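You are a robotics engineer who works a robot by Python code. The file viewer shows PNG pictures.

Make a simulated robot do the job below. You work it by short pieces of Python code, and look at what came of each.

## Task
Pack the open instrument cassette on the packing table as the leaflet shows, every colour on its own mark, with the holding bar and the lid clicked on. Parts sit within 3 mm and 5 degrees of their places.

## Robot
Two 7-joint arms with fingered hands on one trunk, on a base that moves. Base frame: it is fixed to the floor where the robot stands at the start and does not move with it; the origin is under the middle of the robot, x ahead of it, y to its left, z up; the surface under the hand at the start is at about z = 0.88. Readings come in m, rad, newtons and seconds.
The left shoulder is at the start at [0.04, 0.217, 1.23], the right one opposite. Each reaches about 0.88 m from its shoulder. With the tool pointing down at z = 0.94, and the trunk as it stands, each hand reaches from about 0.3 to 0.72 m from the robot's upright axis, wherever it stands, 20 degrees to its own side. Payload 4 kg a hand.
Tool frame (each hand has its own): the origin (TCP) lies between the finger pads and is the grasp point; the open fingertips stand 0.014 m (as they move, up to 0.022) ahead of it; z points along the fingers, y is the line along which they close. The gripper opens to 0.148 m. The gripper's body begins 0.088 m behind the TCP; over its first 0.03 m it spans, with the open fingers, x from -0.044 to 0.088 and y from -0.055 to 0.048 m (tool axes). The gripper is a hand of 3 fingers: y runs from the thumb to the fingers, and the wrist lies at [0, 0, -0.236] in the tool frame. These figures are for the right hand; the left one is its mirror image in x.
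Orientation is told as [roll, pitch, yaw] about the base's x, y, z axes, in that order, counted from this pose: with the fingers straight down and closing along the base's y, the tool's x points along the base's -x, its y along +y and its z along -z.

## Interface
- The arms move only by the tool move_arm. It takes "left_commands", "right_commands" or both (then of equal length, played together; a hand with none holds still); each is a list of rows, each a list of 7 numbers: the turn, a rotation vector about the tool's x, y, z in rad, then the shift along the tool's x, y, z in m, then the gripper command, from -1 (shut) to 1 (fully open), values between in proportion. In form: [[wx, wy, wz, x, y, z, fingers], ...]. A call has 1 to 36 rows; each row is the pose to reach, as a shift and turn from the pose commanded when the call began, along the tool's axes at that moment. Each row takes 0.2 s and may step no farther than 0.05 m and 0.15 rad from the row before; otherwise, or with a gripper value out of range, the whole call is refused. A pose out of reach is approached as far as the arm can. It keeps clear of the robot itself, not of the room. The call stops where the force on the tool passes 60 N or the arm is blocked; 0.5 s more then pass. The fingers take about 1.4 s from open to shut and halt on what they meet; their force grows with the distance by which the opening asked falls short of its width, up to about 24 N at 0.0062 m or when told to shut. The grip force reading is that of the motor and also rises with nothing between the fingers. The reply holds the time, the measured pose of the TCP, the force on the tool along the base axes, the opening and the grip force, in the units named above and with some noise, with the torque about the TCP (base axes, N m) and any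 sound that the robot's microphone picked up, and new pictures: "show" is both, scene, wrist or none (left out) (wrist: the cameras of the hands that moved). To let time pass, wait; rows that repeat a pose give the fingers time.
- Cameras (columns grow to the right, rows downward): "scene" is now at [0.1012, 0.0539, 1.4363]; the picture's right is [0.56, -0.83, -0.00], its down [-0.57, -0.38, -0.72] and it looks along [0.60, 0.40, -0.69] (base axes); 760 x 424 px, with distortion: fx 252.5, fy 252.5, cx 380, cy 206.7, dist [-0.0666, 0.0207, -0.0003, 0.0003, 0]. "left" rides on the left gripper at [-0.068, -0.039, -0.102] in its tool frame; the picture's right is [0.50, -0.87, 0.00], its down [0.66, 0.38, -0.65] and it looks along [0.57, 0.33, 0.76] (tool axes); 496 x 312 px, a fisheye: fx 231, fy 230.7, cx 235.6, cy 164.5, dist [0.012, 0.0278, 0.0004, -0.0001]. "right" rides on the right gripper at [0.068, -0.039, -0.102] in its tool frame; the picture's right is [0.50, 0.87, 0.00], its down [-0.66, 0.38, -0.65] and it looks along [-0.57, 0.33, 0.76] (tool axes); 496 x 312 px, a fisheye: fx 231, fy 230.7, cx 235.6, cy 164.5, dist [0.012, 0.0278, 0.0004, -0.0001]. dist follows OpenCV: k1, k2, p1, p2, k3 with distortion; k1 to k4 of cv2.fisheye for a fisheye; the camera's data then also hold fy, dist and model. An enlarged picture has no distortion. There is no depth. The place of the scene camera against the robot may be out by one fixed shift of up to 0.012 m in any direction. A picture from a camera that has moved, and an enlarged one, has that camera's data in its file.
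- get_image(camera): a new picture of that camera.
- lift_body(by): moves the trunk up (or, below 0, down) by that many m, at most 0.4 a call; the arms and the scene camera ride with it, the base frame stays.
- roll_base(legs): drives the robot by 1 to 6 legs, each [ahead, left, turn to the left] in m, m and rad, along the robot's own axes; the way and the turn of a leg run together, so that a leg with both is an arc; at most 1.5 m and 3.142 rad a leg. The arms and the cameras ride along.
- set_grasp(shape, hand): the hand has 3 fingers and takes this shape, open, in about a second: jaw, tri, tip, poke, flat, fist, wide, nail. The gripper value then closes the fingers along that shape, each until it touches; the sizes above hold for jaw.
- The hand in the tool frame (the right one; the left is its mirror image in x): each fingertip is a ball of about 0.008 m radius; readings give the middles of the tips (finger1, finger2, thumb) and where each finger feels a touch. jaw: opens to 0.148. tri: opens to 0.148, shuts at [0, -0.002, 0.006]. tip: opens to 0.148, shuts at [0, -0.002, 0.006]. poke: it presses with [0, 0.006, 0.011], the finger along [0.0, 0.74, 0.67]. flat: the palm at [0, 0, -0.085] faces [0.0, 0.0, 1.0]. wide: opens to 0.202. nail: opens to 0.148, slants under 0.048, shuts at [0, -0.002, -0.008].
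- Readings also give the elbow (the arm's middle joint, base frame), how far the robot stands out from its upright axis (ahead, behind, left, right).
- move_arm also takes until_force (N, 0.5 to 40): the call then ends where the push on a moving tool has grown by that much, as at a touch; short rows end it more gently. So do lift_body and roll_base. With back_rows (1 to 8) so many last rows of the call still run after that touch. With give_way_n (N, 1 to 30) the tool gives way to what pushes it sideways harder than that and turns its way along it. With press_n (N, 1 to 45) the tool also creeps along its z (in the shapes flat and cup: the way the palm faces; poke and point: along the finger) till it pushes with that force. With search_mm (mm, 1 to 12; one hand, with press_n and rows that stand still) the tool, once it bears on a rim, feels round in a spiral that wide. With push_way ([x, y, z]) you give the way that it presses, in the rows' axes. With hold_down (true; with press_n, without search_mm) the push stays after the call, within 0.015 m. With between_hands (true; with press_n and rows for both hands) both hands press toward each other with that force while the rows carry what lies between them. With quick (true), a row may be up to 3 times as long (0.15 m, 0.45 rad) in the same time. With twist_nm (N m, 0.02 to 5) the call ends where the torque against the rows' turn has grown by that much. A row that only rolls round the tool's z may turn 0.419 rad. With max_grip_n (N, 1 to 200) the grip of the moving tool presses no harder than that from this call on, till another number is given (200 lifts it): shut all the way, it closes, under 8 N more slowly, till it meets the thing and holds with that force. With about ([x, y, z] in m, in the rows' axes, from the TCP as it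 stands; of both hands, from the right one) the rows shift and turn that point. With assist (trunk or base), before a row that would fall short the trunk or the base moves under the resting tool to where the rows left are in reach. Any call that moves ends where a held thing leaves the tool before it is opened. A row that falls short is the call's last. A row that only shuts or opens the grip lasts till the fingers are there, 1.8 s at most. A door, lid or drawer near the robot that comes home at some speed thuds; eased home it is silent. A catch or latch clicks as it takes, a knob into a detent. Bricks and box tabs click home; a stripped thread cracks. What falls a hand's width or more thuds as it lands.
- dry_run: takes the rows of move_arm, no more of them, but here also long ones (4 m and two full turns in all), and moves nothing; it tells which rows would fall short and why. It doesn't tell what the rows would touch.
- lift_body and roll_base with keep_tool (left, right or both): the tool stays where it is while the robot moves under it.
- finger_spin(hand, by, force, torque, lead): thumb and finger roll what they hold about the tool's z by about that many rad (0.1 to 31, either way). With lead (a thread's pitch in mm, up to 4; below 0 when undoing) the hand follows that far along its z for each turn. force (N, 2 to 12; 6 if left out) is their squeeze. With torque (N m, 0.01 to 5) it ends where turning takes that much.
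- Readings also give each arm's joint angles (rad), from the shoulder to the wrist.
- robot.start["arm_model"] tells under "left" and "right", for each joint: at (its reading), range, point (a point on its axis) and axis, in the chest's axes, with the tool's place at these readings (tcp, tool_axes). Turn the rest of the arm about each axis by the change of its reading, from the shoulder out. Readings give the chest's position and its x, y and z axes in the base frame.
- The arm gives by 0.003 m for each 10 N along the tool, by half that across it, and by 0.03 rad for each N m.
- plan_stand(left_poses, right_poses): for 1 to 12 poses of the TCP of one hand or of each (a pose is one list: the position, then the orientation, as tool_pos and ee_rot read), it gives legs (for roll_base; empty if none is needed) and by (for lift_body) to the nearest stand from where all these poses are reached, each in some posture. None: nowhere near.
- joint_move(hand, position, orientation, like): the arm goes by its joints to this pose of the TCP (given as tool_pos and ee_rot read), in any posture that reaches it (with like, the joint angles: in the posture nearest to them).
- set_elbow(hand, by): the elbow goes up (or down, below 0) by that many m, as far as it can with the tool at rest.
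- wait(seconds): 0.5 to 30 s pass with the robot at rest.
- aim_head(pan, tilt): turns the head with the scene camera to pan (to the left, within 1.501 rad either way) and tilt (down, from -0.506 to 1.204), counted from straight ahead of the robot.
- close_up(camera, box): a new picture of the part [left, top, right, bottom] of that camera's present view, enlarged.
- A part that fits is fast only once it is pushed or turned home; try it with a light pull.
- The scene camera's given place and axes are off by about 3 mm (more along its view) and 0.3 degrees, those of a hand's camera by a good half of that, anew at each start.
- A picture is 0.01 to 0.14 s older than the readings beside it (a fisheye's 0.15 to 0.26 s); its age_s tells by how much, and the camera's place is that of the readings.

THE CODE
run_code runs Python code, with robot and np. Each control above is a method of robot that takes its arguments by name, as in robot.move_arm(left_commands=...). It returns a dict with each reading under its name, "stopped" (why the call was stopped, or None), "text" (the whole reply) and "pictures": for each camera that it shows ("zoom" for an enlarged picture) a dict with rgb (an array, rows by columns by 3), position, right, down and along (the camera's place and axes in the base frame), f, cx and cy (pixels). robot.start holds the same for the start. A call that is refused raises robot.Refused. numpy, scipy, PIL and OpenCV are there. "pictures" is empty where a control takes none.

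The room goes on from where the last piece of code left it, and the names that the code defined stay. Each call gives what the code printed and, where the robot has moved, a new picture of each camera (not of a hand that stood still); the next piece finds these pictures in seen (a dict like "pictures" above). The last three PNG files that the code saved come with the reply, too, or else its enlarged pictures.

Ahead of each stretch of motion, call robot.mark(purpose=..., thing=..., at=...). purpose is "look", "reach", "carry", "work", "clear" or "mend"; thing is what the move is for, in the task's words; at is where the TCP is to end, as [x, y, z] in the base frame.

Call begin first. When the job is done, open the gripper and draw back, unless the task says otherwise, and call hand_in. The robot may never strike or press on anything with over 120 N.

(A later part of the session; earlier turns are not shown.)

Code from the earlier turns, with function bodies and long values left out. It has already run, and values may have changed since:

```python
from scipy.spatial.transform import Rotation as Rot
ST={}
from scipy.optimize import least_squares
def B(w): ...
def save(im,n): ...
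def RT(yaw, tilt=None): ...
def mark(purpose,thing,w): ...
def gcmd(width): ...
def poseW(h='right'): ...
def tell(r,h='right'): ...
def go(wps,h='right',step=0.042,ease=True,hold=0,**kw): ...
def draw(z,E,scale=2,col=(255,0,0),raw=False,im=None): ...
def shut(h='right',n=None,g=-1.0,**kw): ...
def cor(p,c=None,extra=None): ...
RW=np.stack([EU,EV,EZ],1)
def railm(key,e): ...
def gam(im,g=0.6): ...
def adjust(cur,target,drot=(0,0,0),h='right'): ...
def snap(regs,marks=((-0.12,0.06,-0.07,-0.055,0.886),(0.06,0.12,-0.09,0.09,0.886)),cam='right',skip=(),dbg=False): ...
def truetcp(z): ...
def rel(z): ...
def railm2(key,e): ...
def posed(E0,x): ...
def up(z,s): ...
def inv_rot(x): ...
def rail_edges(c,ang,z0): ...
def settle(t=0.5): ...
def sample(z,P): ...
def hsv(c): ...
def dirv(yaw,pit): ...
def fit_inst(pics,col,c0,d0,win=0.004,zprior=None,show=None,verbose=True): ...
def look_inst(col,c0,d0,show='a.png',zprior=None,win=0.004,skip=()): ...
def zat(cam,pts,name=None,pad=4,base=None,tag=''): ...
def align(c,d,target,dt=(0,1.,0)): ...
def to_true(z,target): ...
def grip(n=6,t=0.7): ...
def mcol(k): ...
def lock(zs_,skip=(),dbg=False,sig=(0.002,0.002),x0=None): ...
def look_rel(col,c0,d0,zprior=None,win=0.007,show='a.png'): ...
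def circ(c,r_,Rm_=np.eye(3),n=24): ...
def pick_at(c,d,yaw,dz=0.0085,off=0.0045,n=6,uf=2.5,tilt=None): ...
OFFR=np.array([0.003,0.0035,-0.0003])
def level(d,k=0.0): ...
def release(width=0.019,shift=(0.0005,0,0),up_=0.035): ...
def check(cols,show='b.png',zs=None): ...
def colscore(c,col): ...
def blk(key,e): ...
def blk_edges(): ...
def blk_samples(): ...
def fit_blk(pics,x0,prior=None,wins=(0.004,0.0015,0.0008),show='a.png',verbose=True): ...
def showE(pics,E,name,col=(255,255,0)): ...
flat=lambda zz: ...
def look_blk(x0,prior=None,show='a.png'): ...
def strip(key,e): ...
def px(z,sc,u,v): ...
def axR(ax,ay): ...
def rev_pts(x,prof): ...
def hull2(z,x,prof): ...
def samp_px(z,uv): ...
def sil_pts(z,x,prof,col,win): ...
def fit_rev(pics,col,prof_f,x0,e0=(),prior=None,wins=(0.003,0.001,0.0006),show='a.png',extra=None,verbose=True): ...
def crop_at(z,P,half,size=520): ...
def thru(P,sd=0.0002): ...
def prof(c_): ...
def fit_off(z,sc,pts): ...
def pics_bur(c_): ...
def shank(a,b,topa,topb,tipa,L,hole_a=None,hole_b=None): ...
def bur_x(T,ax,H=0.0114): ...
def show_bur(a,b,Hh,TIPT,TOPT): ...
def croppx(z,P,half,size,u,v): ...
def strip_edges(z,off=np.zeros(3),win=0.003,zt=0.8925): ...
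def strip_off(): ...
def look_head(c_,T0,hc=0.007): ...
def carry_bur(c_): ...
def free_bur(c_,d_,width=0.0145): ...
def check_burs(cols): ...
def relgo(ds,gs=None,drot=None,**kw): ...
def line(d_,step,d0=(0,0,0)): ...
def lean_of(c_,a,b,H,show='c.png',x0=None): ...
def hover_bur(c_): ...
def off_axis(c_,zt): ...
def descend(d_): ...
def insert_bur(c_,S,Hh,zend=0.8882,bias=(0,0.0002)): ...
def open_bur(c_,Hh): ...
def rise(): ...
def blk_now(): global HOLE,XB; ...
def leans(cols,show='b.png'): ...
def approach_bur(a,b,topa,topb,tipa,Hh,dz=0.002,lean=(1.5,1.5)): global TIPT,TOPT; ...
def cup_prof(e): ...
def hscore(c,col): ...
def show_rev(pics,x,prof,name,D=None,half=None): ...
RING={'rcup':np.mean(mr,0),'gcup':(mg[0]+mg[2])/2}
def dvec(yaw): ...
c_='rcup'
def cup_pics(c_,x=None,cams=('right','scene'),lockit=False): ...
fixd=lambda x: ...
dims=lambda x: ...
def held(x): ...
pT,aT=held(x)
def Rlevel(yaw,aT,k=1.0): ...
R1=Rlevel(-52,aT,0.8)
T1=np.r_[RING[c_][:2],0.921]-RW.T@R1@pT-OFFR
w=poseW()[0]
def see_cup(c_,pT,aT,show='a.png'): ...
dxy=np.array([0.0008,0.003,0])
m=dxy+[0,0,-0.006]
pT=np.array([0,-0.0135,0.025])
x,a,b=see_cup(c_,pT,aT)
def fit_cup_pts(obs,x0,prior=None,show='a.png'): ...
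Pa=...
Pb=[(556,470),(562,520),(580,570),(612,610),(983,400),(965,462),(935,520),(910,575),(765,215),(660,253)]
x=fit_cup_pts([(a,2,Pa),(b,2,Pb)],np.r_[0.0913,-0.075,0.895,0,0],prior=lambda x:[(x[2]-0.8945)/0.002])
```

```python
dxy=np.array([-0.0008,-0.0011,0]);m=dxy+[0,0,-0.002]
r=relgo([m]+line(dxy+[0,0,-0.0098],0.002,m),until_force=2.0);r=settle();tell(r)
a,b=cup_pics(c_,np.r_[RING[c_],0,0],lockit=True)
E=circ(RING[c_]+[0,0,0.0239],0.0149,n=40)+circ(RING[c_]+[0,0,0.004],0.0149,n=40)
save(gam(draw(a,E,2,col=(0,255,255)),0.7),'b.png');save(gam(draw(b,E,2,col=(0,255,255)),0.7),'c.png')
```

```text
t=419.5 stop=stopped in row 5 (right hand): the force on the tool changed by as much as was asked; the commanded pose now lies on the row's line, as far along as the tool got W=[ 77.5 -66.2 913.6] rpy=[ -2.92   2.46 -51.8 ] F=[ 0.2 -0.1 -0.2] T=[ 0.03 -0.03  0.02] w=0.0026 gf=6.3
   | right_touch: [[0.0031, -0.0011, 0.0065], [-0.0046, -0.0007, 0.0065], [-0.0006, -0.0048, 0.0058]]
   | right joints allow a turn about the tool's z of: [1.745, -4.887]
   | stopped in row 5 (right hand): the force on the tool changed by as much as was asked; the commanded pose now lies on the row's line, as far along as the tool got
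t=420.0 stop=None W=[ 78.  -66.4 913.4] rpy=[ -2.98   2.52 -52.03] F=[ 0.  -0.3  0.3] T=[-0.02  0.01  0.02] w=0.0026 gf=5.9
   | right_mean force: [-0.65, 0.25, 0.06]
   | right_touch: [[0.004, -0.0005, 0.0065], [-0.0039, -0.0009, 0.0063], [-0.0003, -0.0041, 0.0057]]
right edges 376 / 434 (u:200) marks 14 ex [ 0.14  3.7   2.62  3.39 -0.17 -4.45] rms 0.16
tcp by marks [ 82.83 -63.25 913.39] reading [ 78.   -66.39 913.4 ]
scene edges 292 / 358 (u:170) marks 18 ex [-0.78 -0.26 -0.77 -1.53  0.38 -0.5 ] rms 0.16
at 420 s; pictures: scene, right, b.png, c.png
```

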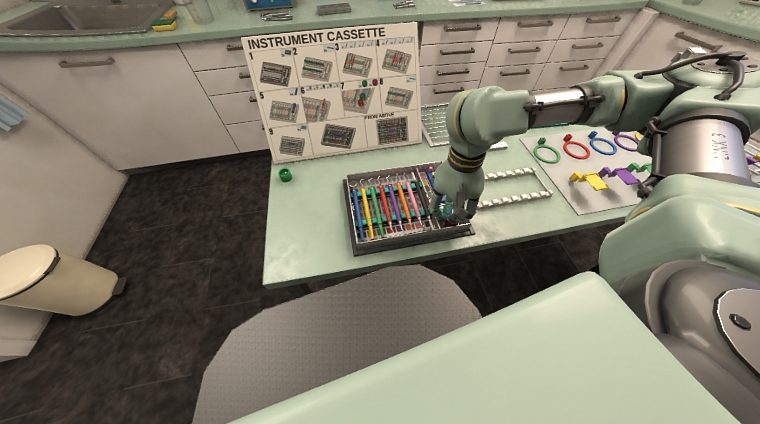

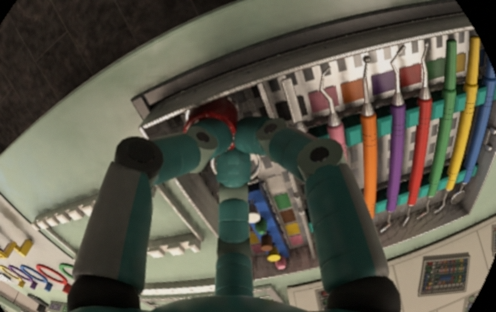

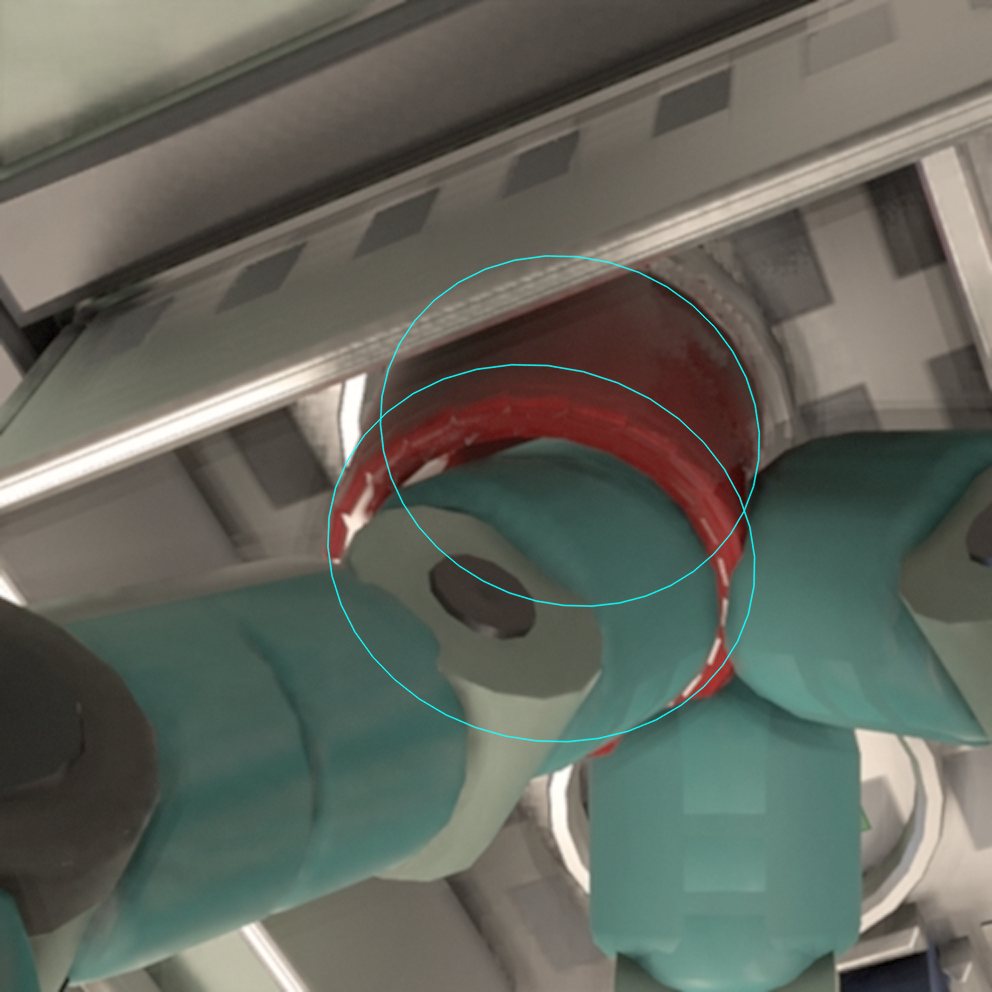

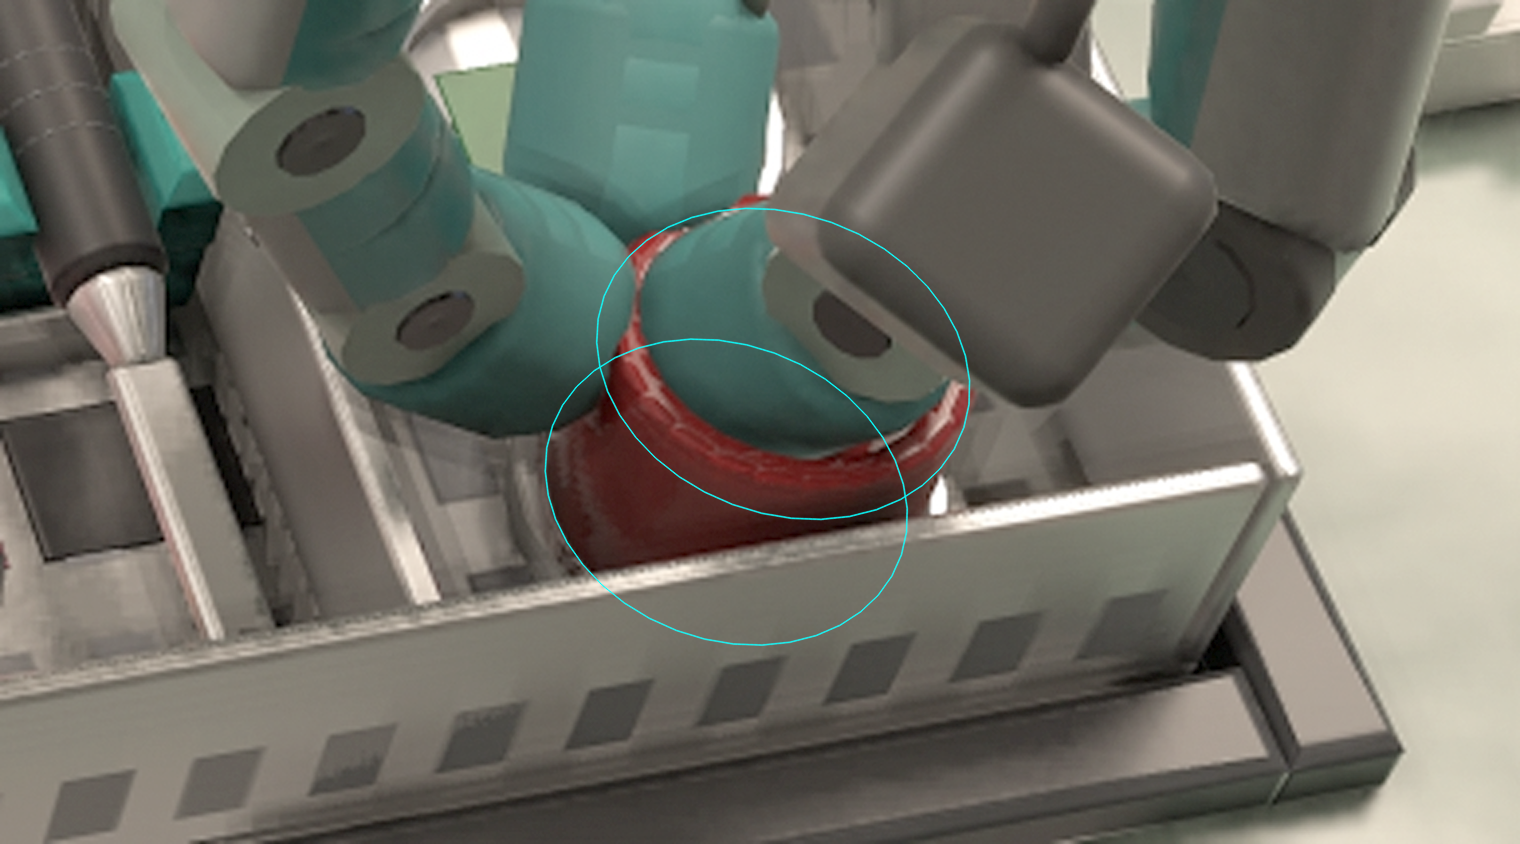

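```python
r=relgo(line([0,0,-0.003],0.001),until_force=3.0);r=settle();tell(r)
a,b=cup_pics(c_,np.r_[RING[c_],0,0],lockit=True)
save(gam(draw(a,E,2,col=(0,255,255)),0.7),'b.png');save(gam(draw(b,E,2,col=(0,255,255)),0.7),'c.png')
```

```text
t=421.0 stop=None W=[ 77.1 -66.4 910.3] rpy=[ -3.09   2.52 -52.32] F=[ 0.9  0.2 -0.3] T=[ 0.04 -0.05 -0.06] w=0.0026 gf=6.3
   | right_touch: [[0.0038, -0.0005, 0.0065], [-0.0056, -0.0009, 0.0063], [-0.0006, -0.0037, 0.0057]]
   | right joints allow a turn about the tool's z of: [1.745, -4.887]
t=421.5 stop=None W=[ 77.1 -66.4 910.4] rpy=[ -3.09   2.52 -52.32] F=[-0.1 -0.4  0.2] T=[ 0.02 -0.01  0.04] w=0.0027 gf=5.7
   | right_mean force: [0.15, 0.51, -0.22]
   | right_touch: [[0.0038, -0.0016, 0.0064], [-0.006, -0.0012, 0.0065], [-0.0004, -0.004, 0.0053]]
right edges 378 / 450 (u:199) marks 14 ex [ 0.73  2.53  2.78  5.97 -4.98 -0.72] rms 0.15
tcp by marks [ 82.86 -63.17 910.83] reading [ 77.08 -66.35 910.4 ]
scene edges 291 / 356 (u:170) marks 18 ex [-0.73 -0.25 -0.78 -1.5   0.29 -0.56] rms 0.16
at 422 s; pictures: scene, b.png, c.png
```

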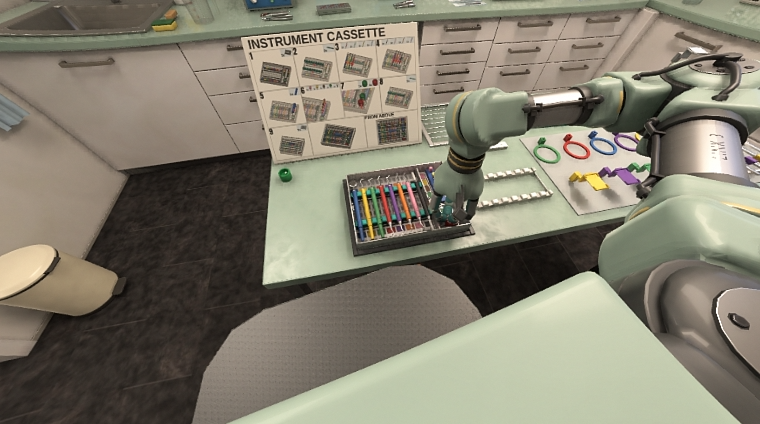

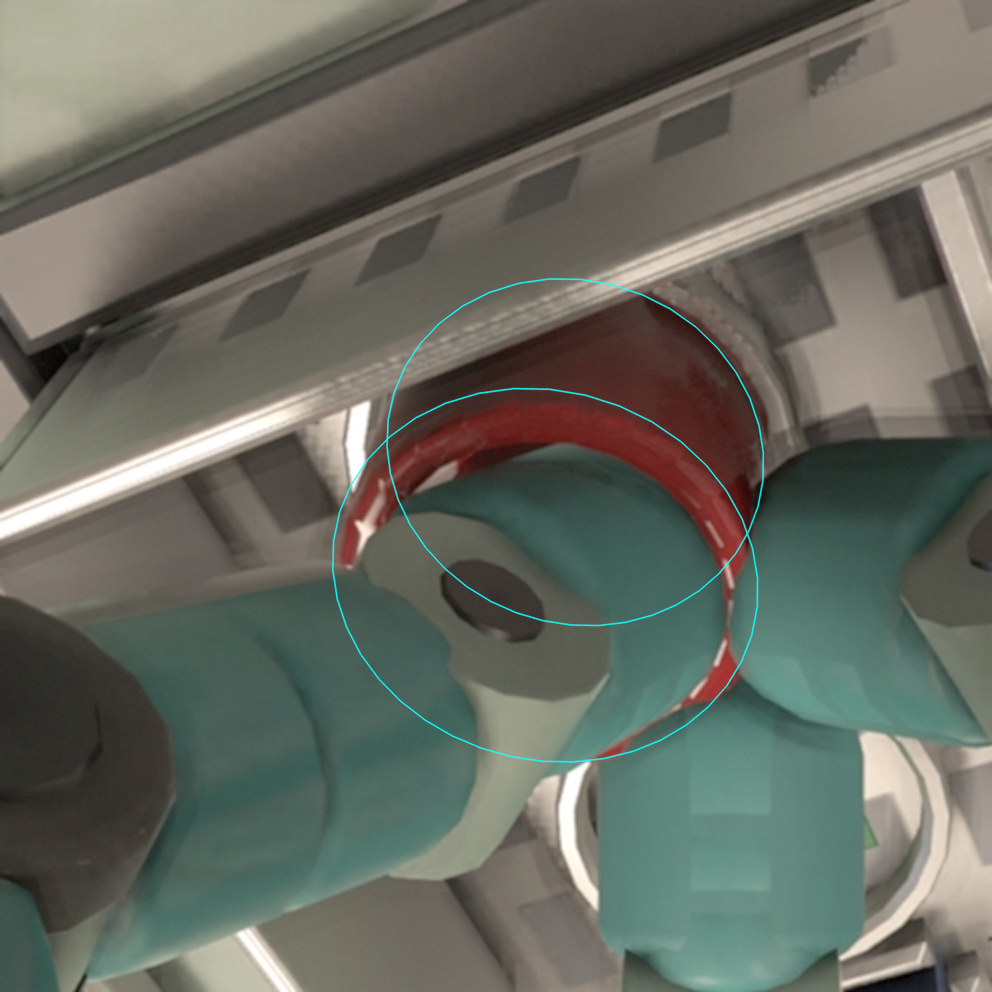

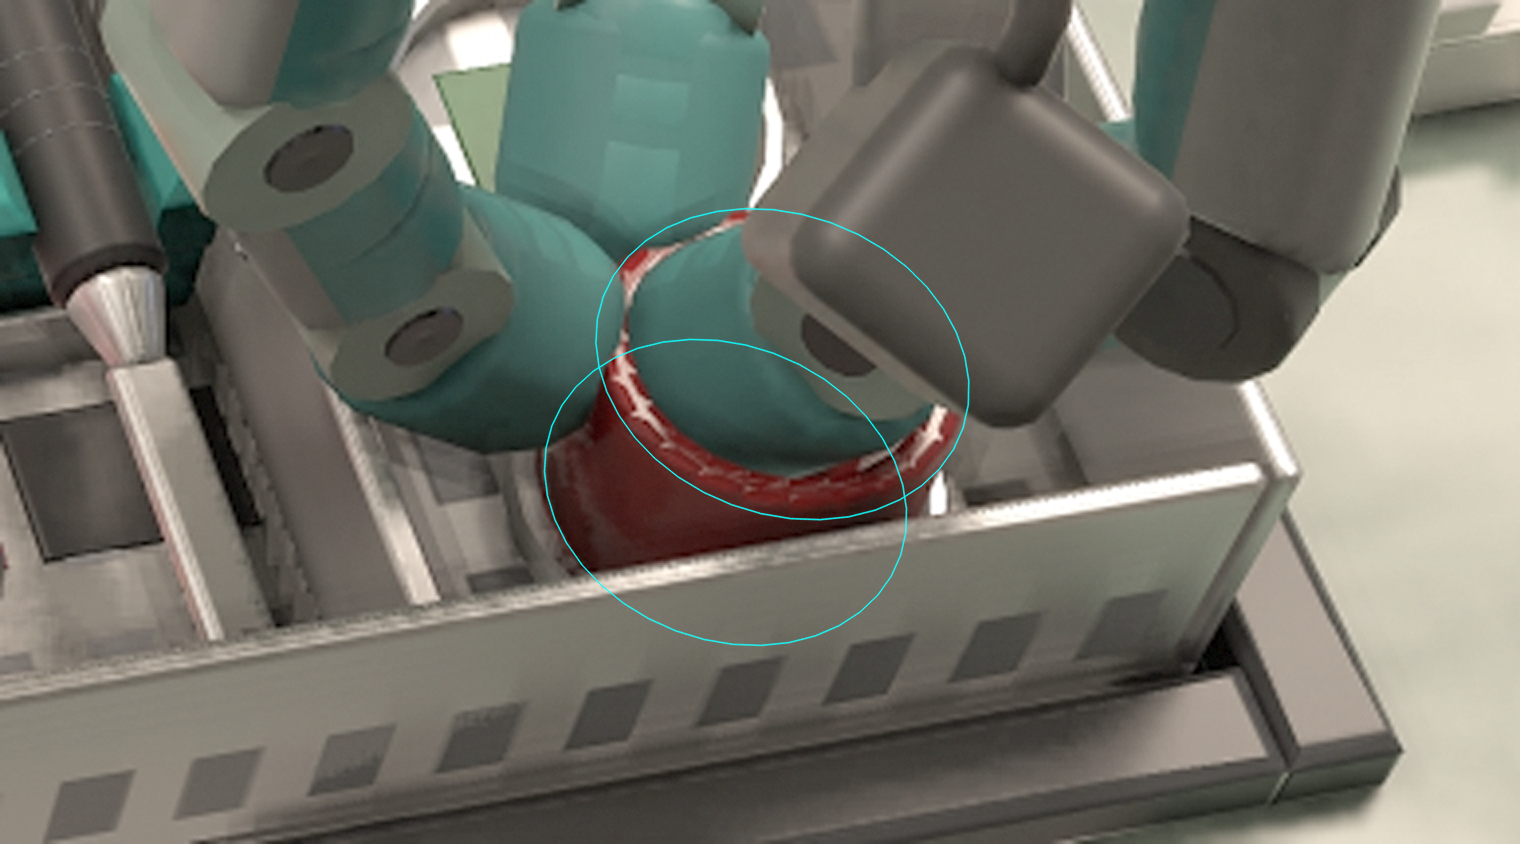

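```python
mark('clear','red cup',poseW()[0]+[-0.01,0.004,0.04])
g=gcmd(0.0085)
r=relgo([[0,0,0],[0,0,0.002],[0,0,0.008],[0,0,0.016],[-0.002,0.001,0.027],[-0.01,0.004,0.04]],[g]*6);settle()
a,b=cup_pics(c_,np.r_[RING[c_],0,0],lockit=True)
save(np.hstack([gam(draw(a,E,844/496,col=(0,255,255)),0.7)[:844],gam(draw(b,E,2,col=(0,255,255)),0.7)[:844,400:1200]]),'c.png')
a,b=leans(['pink','yellow','brown','green','white'])
```

```text
t=423.8 stop=None W=[ 67.3 -62.8 950.4] rpy=[ -3.09   2.52 -52.32] F=[-0.3  1.1  0.5] T=[ 0.01 -0.02  0.01] w=0.0084 gf=0.0
   | right joints allow a turn about the tool's z of: [1.92, -5.061]
right edges 359 / 405 (u:181) marks 14 ex [-0.17  2.63  2.01 -0.09 -4.83 -0.84] rms 0.14
tcp by marks [ 72.1  -59.86 949.96] reading [ 67.3  -62.67 950.2 ]
scene edges 296 / 362 (u:168) marks 20 ex [-0.76 -0.53 -0.69 -1.99  0.37 -0.55] rms 0.17
right edges 361 / 406 (u:180) marks 14 ex [-0.2   2.63  2.08  0.13 -4.68 -0.59] rms 0.14
tcp by marks [ 72.12 -59.85 949.89] reading [ 67.3  -62.67 950.2 ]
scene edges 293 / 359 (u:168) marks 20 ex [-0.73 -0.54 -0.65 -2.02  0.33 -0.55] rms 0.17
block [ 91.85  37.91 886.08] [-0.   -0.   -0.15] sd [0.05 0.15 0.11] [0.03 0.03 0.11] n [65, 61] med 0.24
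right edges 356 / 401 (u:180) marks 13 ex [-0.15  2.65  2.02 -0.01 -4.94 -0.85] rms 0.14
tcp by marks [ 72.1  -59.86 949.96] reading [ 67.3  -62.67 950.2 ]
scene edges 299 / 366 (u:171) marks 20 ex [-0.74 -0.5  -0.65 -1.95  0.35 -0.57] rms 0.17
pink base [ 90.94  80.2  902.89] lean(u,v) [-5.7  1.5] e [] sd [0.07 0.17 0.18] [1.  0.6] n [62, 39] med 0.26
   top minus hole [-2.15  0.57 16.16]
yellow base [ 92.23  59.23 902.62] lean(u,v) [0.6 1.9] e [] sd [0.11 0.28 0.31] [1.6 0.7] n [70, 0] med 0.30
   top minus hole [ 0.45  0.7  15.94]
brown base [ 92.71  38.75 902.8 ] lean(u,v) [3.7 4.7] e [] sd [0.11 0.22 0.29] [1.5 0.9] n [56, 0] med 0.50
   top minus hole [ 1.59  1.76 16.06]
green base [ 91.4   16.49 902.53] lean(u,v) [-2.  -2.5] e [] sd [0.1  0.22 0.34] [1.2 0.8] n [27, 44] med 0.17
   top minus hole [-0.8  -0.93 15.83]
at 424 s; pictures: scene, right, c.png, a.png, b.png
```

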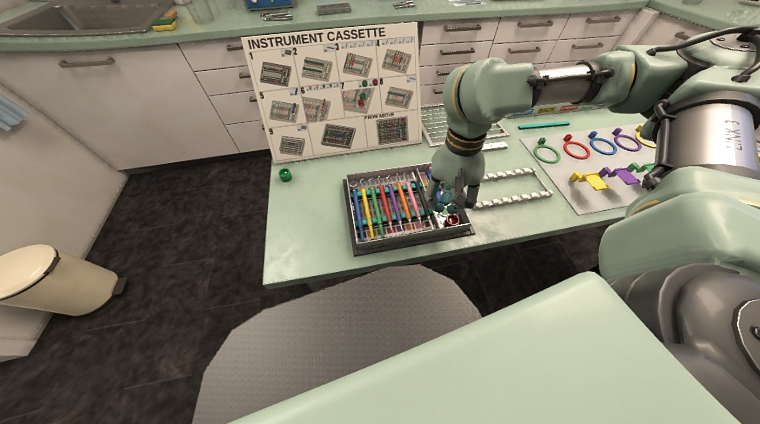

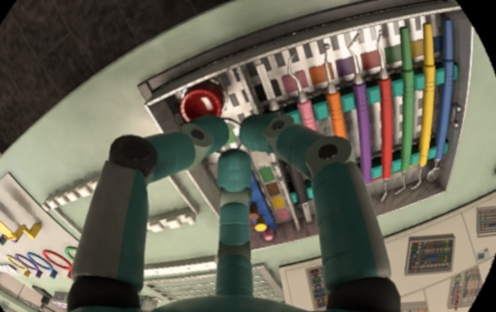

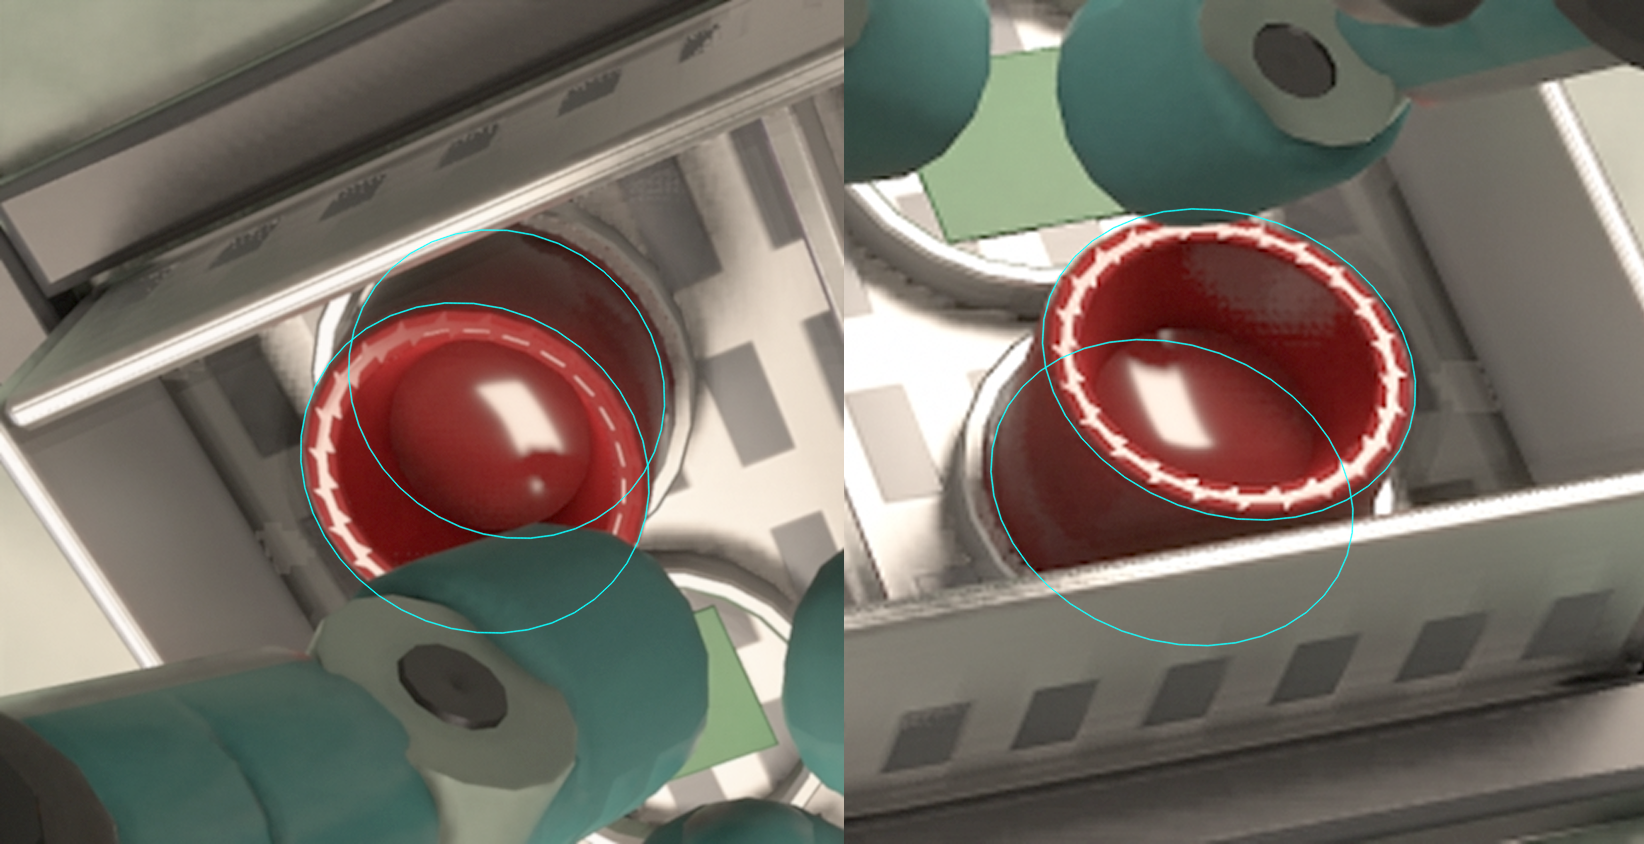

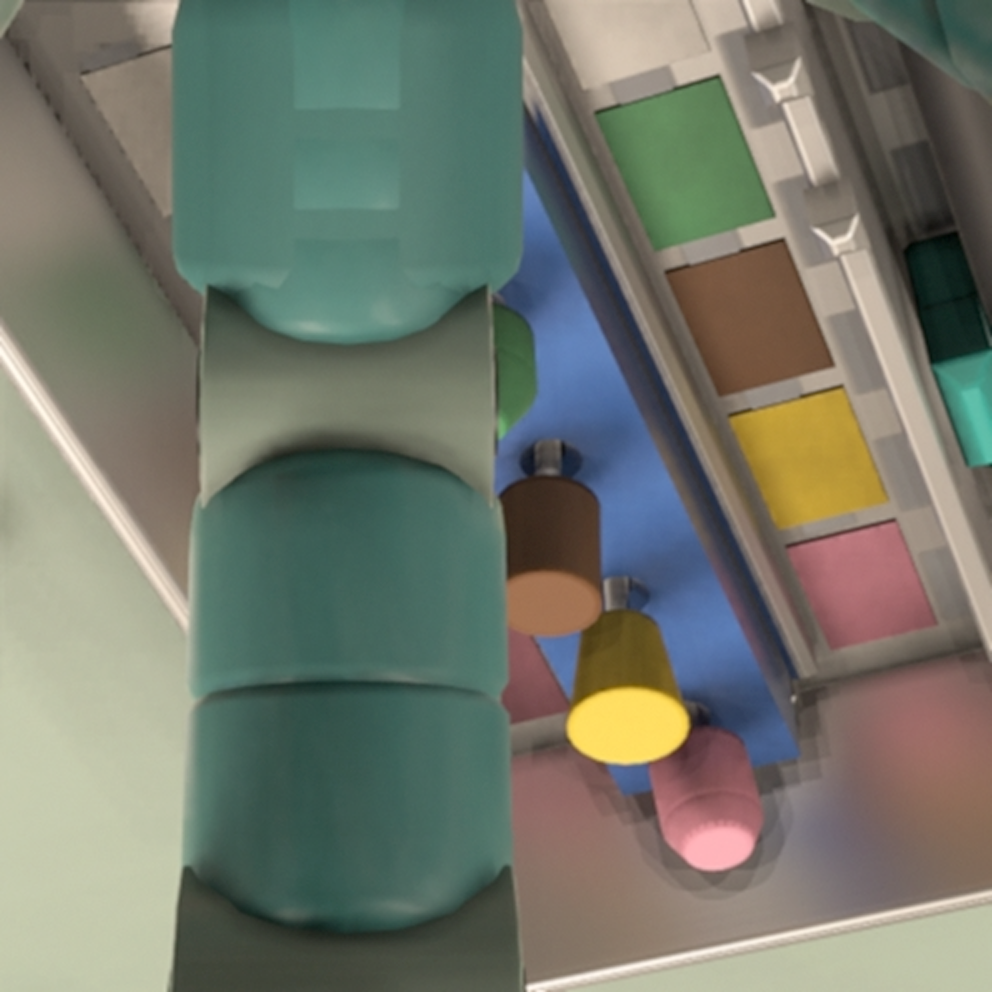

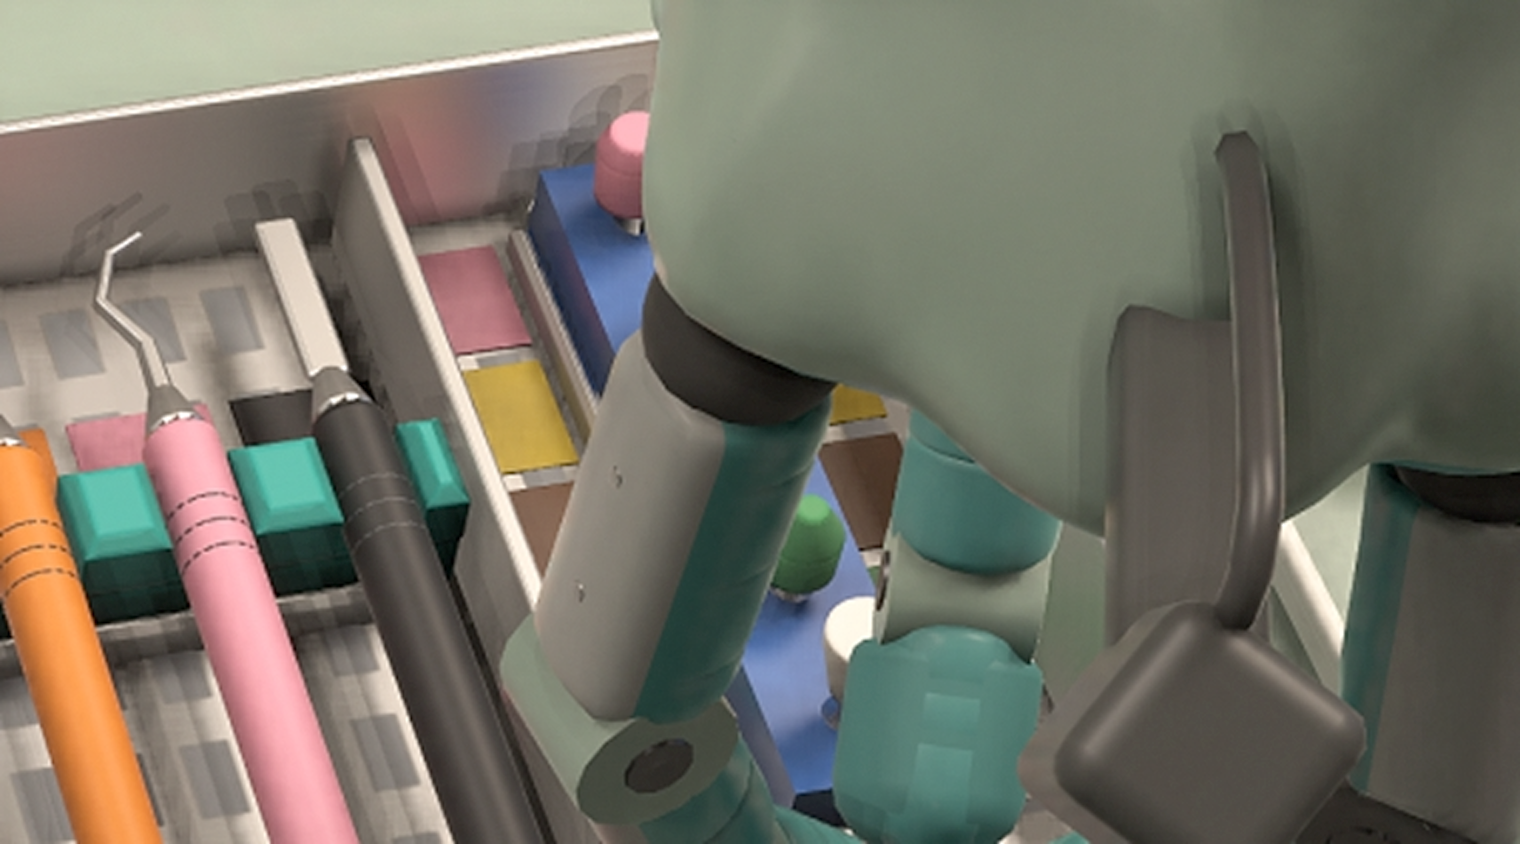

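```python
c_='gcup'
T0=np.array([-0.2971,0.1448,0.9073])
mark('reach','green cup',T0)
r=go([([0.03,-0.04,0.965],None,None),(T0+[0.03,-0.02,0.05],RT(0),gcmd(0.0105)),(T0+[0,0,0.024],None,None,0.02)]);settle()
a,b=cup_pics(c_)
fixd=lambda x:[x[3]/0.005,x[4]/0.005,(x[5]-0.015)/0.0001,(x[6]-0.0239)/0.0002,(x[2]-0.8805)/0.001]
x=fit_rev([a],c_,cup_prof,np.r_[-0.2828,0.1448,0.8805,0,0],(0.015,0.024),prior=fixd,wins=(0.005,0.003,0.001,0.0006),show='a.png')
tw,Rw=truetcp(a);print('cup minus tcp',np.round((x[:3]-tw)*1000,2))
save(gam(up(b,2),0.8),'b.png')
```

```text
t=427.6 stop=None W=[-296.4  142.9  932.2] rpy=[-0.06  0.    0.17] F=[-0.3 -0.1  0.1] T=[-0.02  0.01  0.01] w=0.0100 gf=0.0
   | right joints allow a turn about the tool's z of: [3.142, -3.142]
scene edges 272 / 329 (u:155) marks 18 ex [-0.58  0.24 -0.93 -0.77  0.16 -0.4 ] rms 0.17
gcup base [-283.36  143.15  879.81] lean(u,v) [ 0.1 -0.2] e [14.99 23.74] sd [0.13 0.34 0.77] [0.3 0.2] n [52] med 0.50
cup minus tcp [ 14.9   -0.14 -50.79]
at 428 s; pictures: scene, right, a.png, b.png
```

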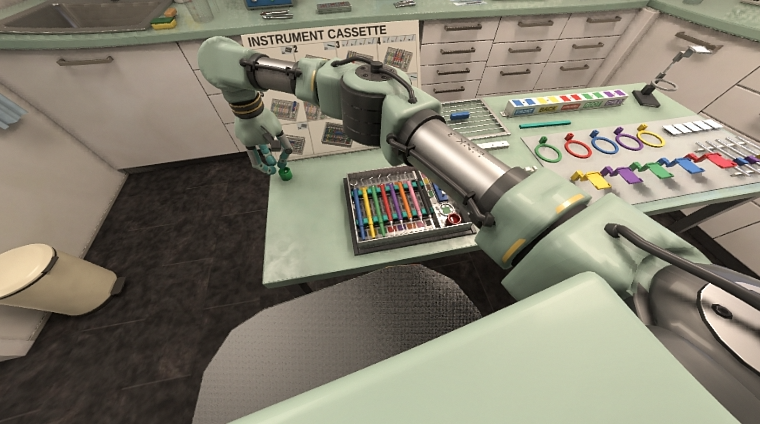

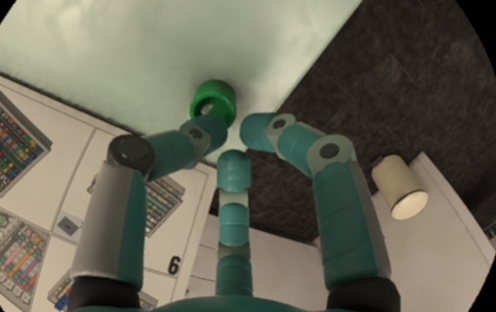

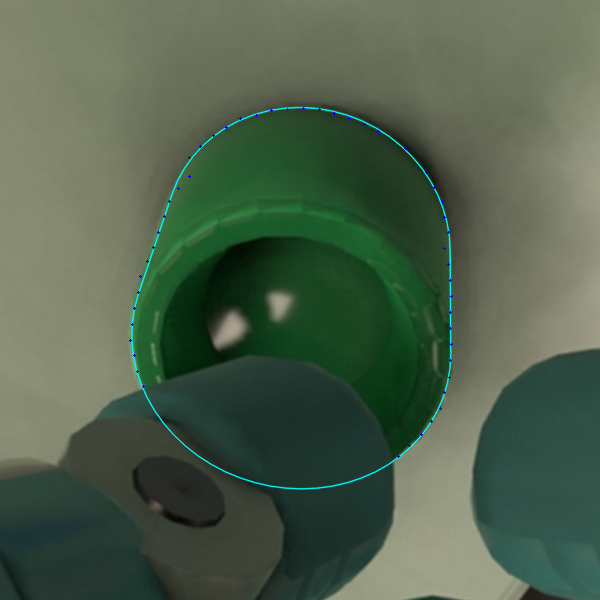

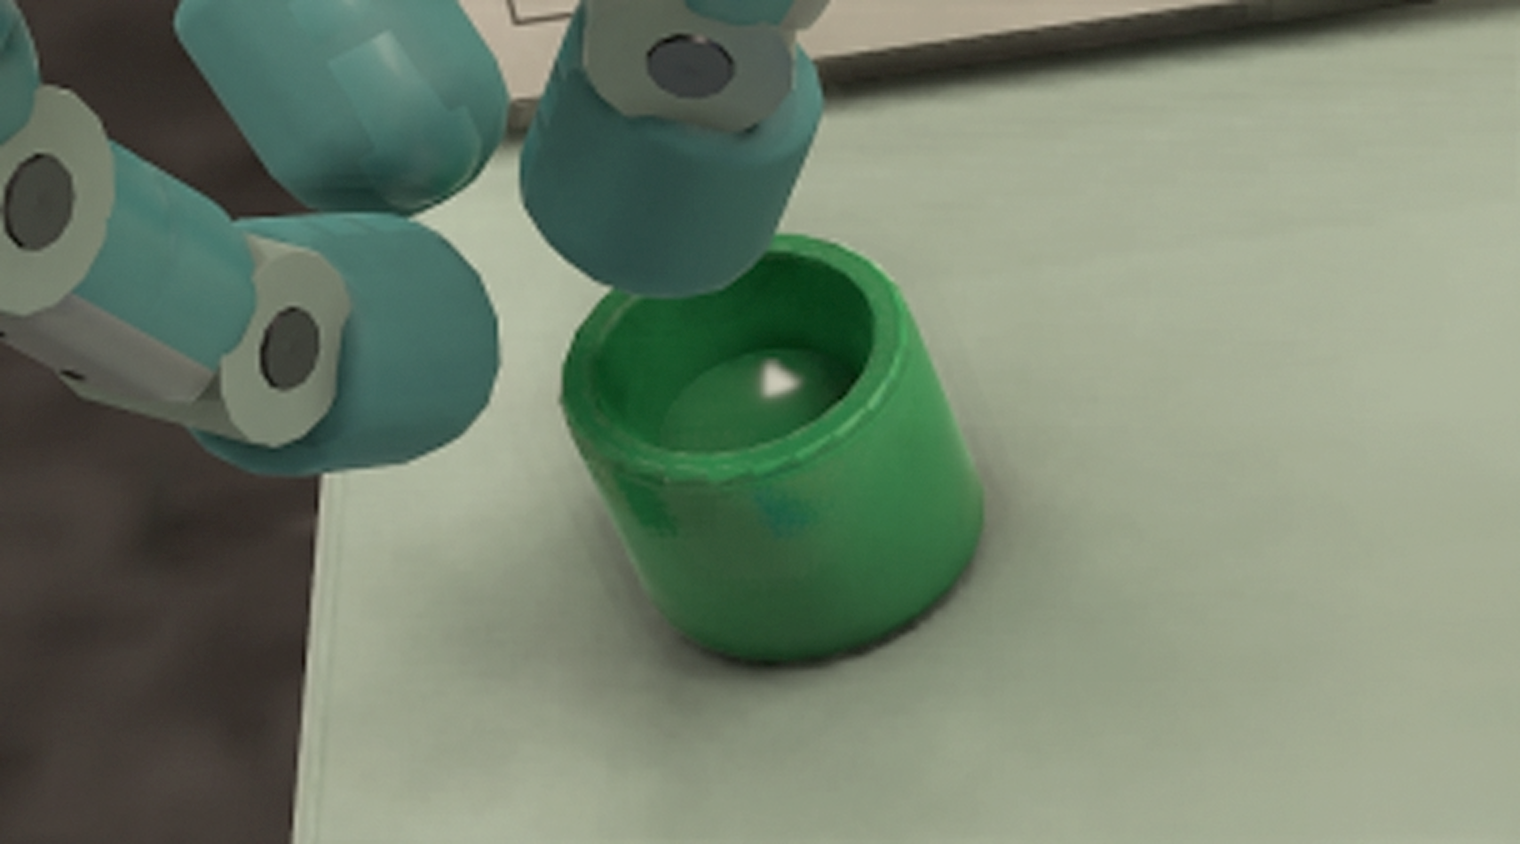

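```python
dxy=np.array([0.0003,-0.0003,0]);m=dxy+[0,0,-0.009]
r=relgo([dxy*0.6+[0,0,-0.004],m]+line(dxy+[0,0,-0.0237],0.003,m),until_force=2.5)
print(ST.get('right_touch'))
if r['stopped'] is None:
    r=grip(6)
    mark('carry','green cup',np.r_[RING[c_][:2],0.911]+[-0.013,0,0]-OFFR)
    r=relgo([[0,0,0.003],[0,0,0.009],[0.002,-0.001,0.018],[0.006,-0.004,0.028]]);settle()
    x0=np.r_[poseW()[0]+[0.0128,0.0005,-0.026],0,0]
    a,b=cup_pics(c_,x0)
    x=fit_rev([a],c_,cup_prof,x0,(0.015,0.024),prior=dims,wins=(0.005,0.003,0.001,0.0006),show='a.png')
    print(x[:3]-poseW()[0]);save(gam(up(b,2),0.8),'b.png')
```

```text
t=430.7 stop=None W=[-295.9  144.7  909.7] rpy=[-0.06 -0.11  0.17] F=[-0.2 -0.3 -0.5] T=[ 0.01  0.01 -0.03] w=0.0100 gf=0.0
   | right joints allow a turn about the tool's z of: [3.316, -3.142]
[[0.0038, -0.0016, 0.0064], [-0.006, -0.0012, 0.0065], [-0.0004, -0.004, 0.0053]]
t=432.3 stop=None W=[-296.1  144.6  909.6] rpy=[-0.06 -0.11  0.17] F=[ 0.1 -0.8  0.3] T=[ 0.01 -0.01  0.  ] w=0.0028 gf=5.9
   | right_mean force: [0.12, 0.3, 0.15]
   | right_touch: [[0.0037, 0.0008, 0.0061], [-0.0043, -0.0005, 0.0066], [0.001, -0.0047, 0.006]]
   tips [[0.007, 0.0046, 0.0065], [-0.0077, 0.0047, 0.0057], [-0.0003, -0.0091, 0.006]]
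t=433.7 stop=None W=[-289.7  140.1  936.8] rpy=[-0.06 -0.11  0.17] F=[ 0.4  0.3 -0.8] T=[-0.01 -0.03 -0.01] w=0.0028 gf=5.9
   | right_touch: [[0.0047, -0.0011, 0.0059], [-0.0039, -0.0001, 0.0061], [0.0006, -0.0039, 0.0067]]
   | right joints allow a turn about the tool's z of: [3.142, -3.142]
scene edges 332 / 400 (u:182) marks 20 ex [-0.43  0.25 -0.57 -0.77 -0.03 -0.51] rms 0.17
gcup base [-277.13  143.52  904.42] lean(u,v) [ 2.6 -8. ] e [14.96 23.95] sd [0.23 0.72 1.48] [2.8 0.5] n [35] med 0.41
[ 0.0125  0.0034 -0.0324]
at 434 s; pictures: scene, right, a.png, b.png
```

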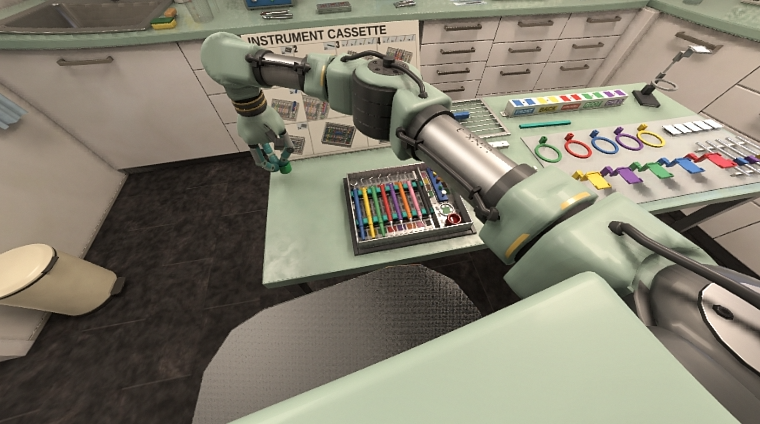

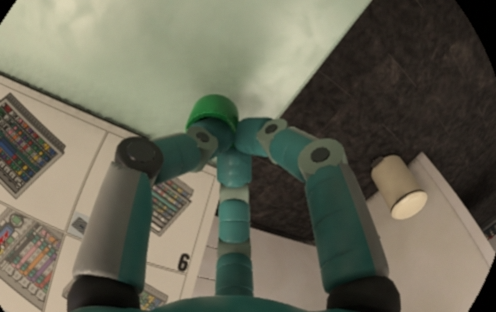

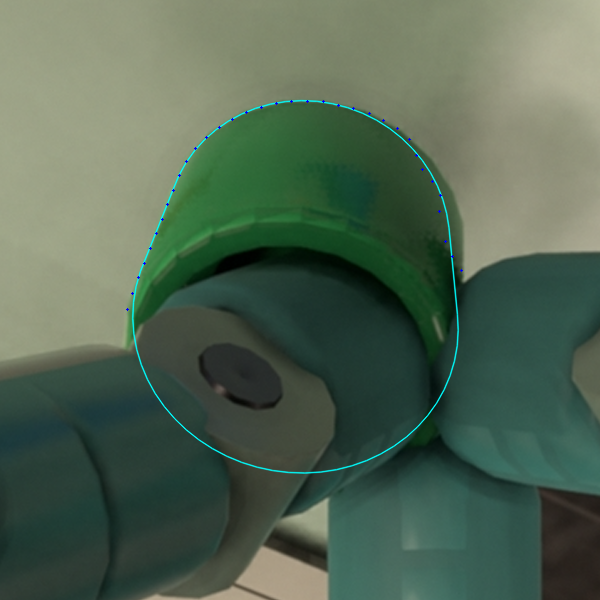

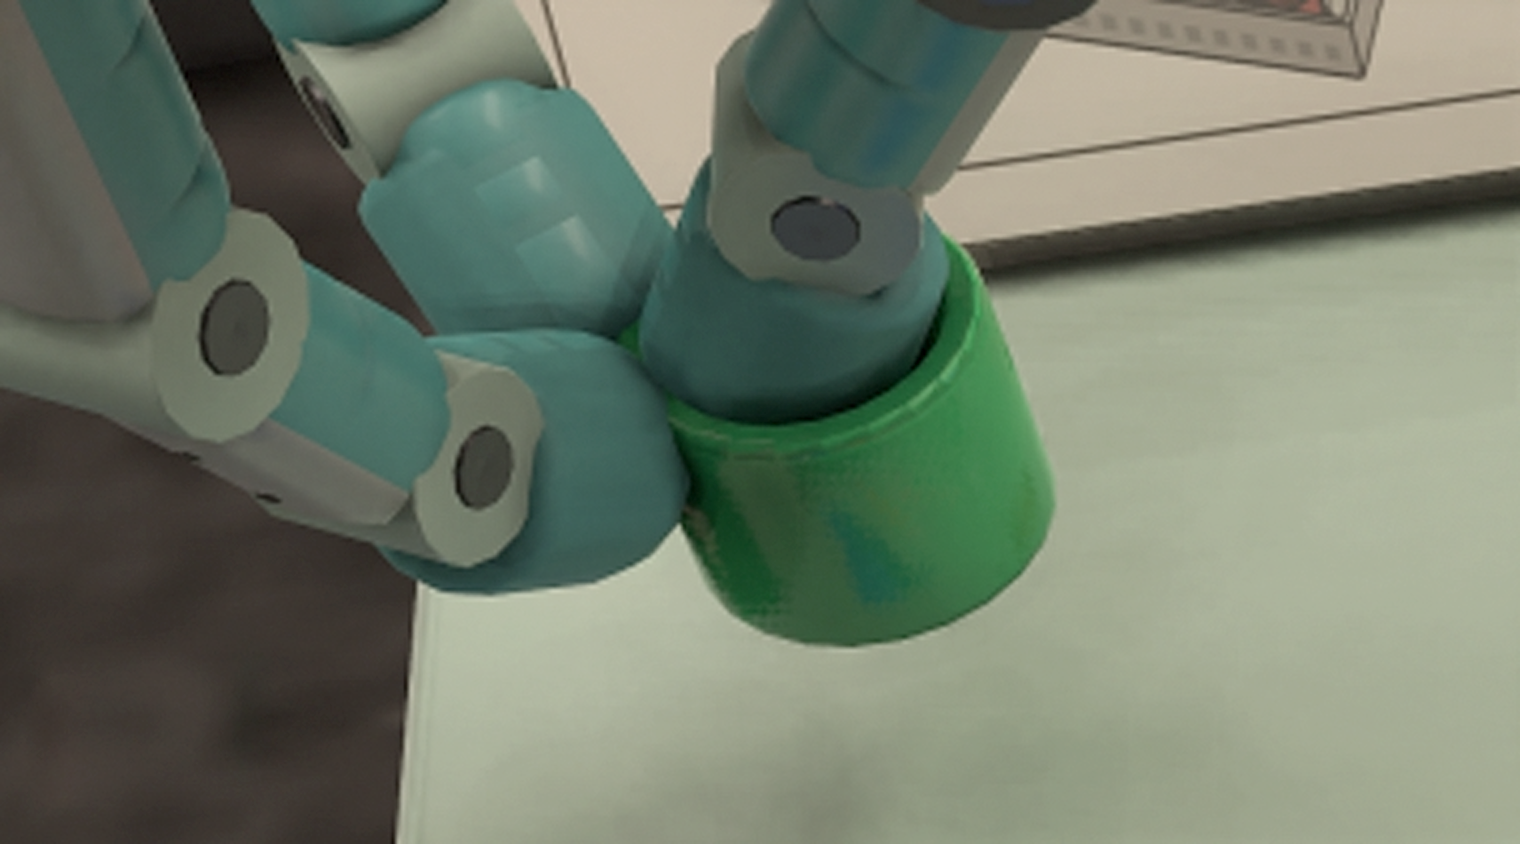

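```python
pT=np.array([-0.0005,-0.0128,0.027]);aT=np.array([0.05,-0.05,-0.9975])
R1=Rlevel(0,aT,1.0)
T1=np.r_[RING[c_][:2],0.921]-RW.T@R1@pT-np.array([0.004,0.003,0]);print(T1)
w=poseW()[0]
r=go([(w+[0.04,-0.03,0.035],None,None),(T1+[-0.022,0.008,0.022],R1,None),(T1,None,None,0.015)]);settle()
x,a,b=see_cup(c_,pT,aT)
save(gam(up(a,2),0.7),'b.png');save(gam(up(b,2),0.7),'c.png')
```

```text
[ 0.0732 -0.0392  0.9473]
t=438.4 stop=None W=[ 73.6 -39.8 944.6] rpy=[-2.69  2.81  0.17] F=[-0.3  0.9  0.1] T=[0.   0.01 0.02] w=0.0031 gf=5.8
   | right_touch: [[0.0057, -0.0018, 0.0067], [-0.004, -0.0009, 0.0054], [0.0009, -0.0039, 0.0059]]
   | right joints allow a turn about the tool's z of: [2.793, -4.014]
right edges 304 / 342 (u:138) marks 18 ex [-1.21  1.22  0.23  2.36 -1.47  0.25] rms 0.15
tcp by marks [ 77.27 -36.14 944.67] reading [ 73.33 -40.06 944.5 ]
scene edges 323 / 390 (u:181) marks 21 ex [-0.68 -0.2  -0.63 -1.51  0.39 -0.69] rms 0.18
gcup base [ 93.74 -37.28 918.09] lean(u,v) [-2.1 -1. ] e [13.25 23.91] sd [0.18 0.34 0.54] [1.6 0.9] n [24, 16] med 0.99
ring minus base [ -2.39   0.28 -31.79]
at 439 s; pictures: scene, right, a.png, b.png, c.png
```

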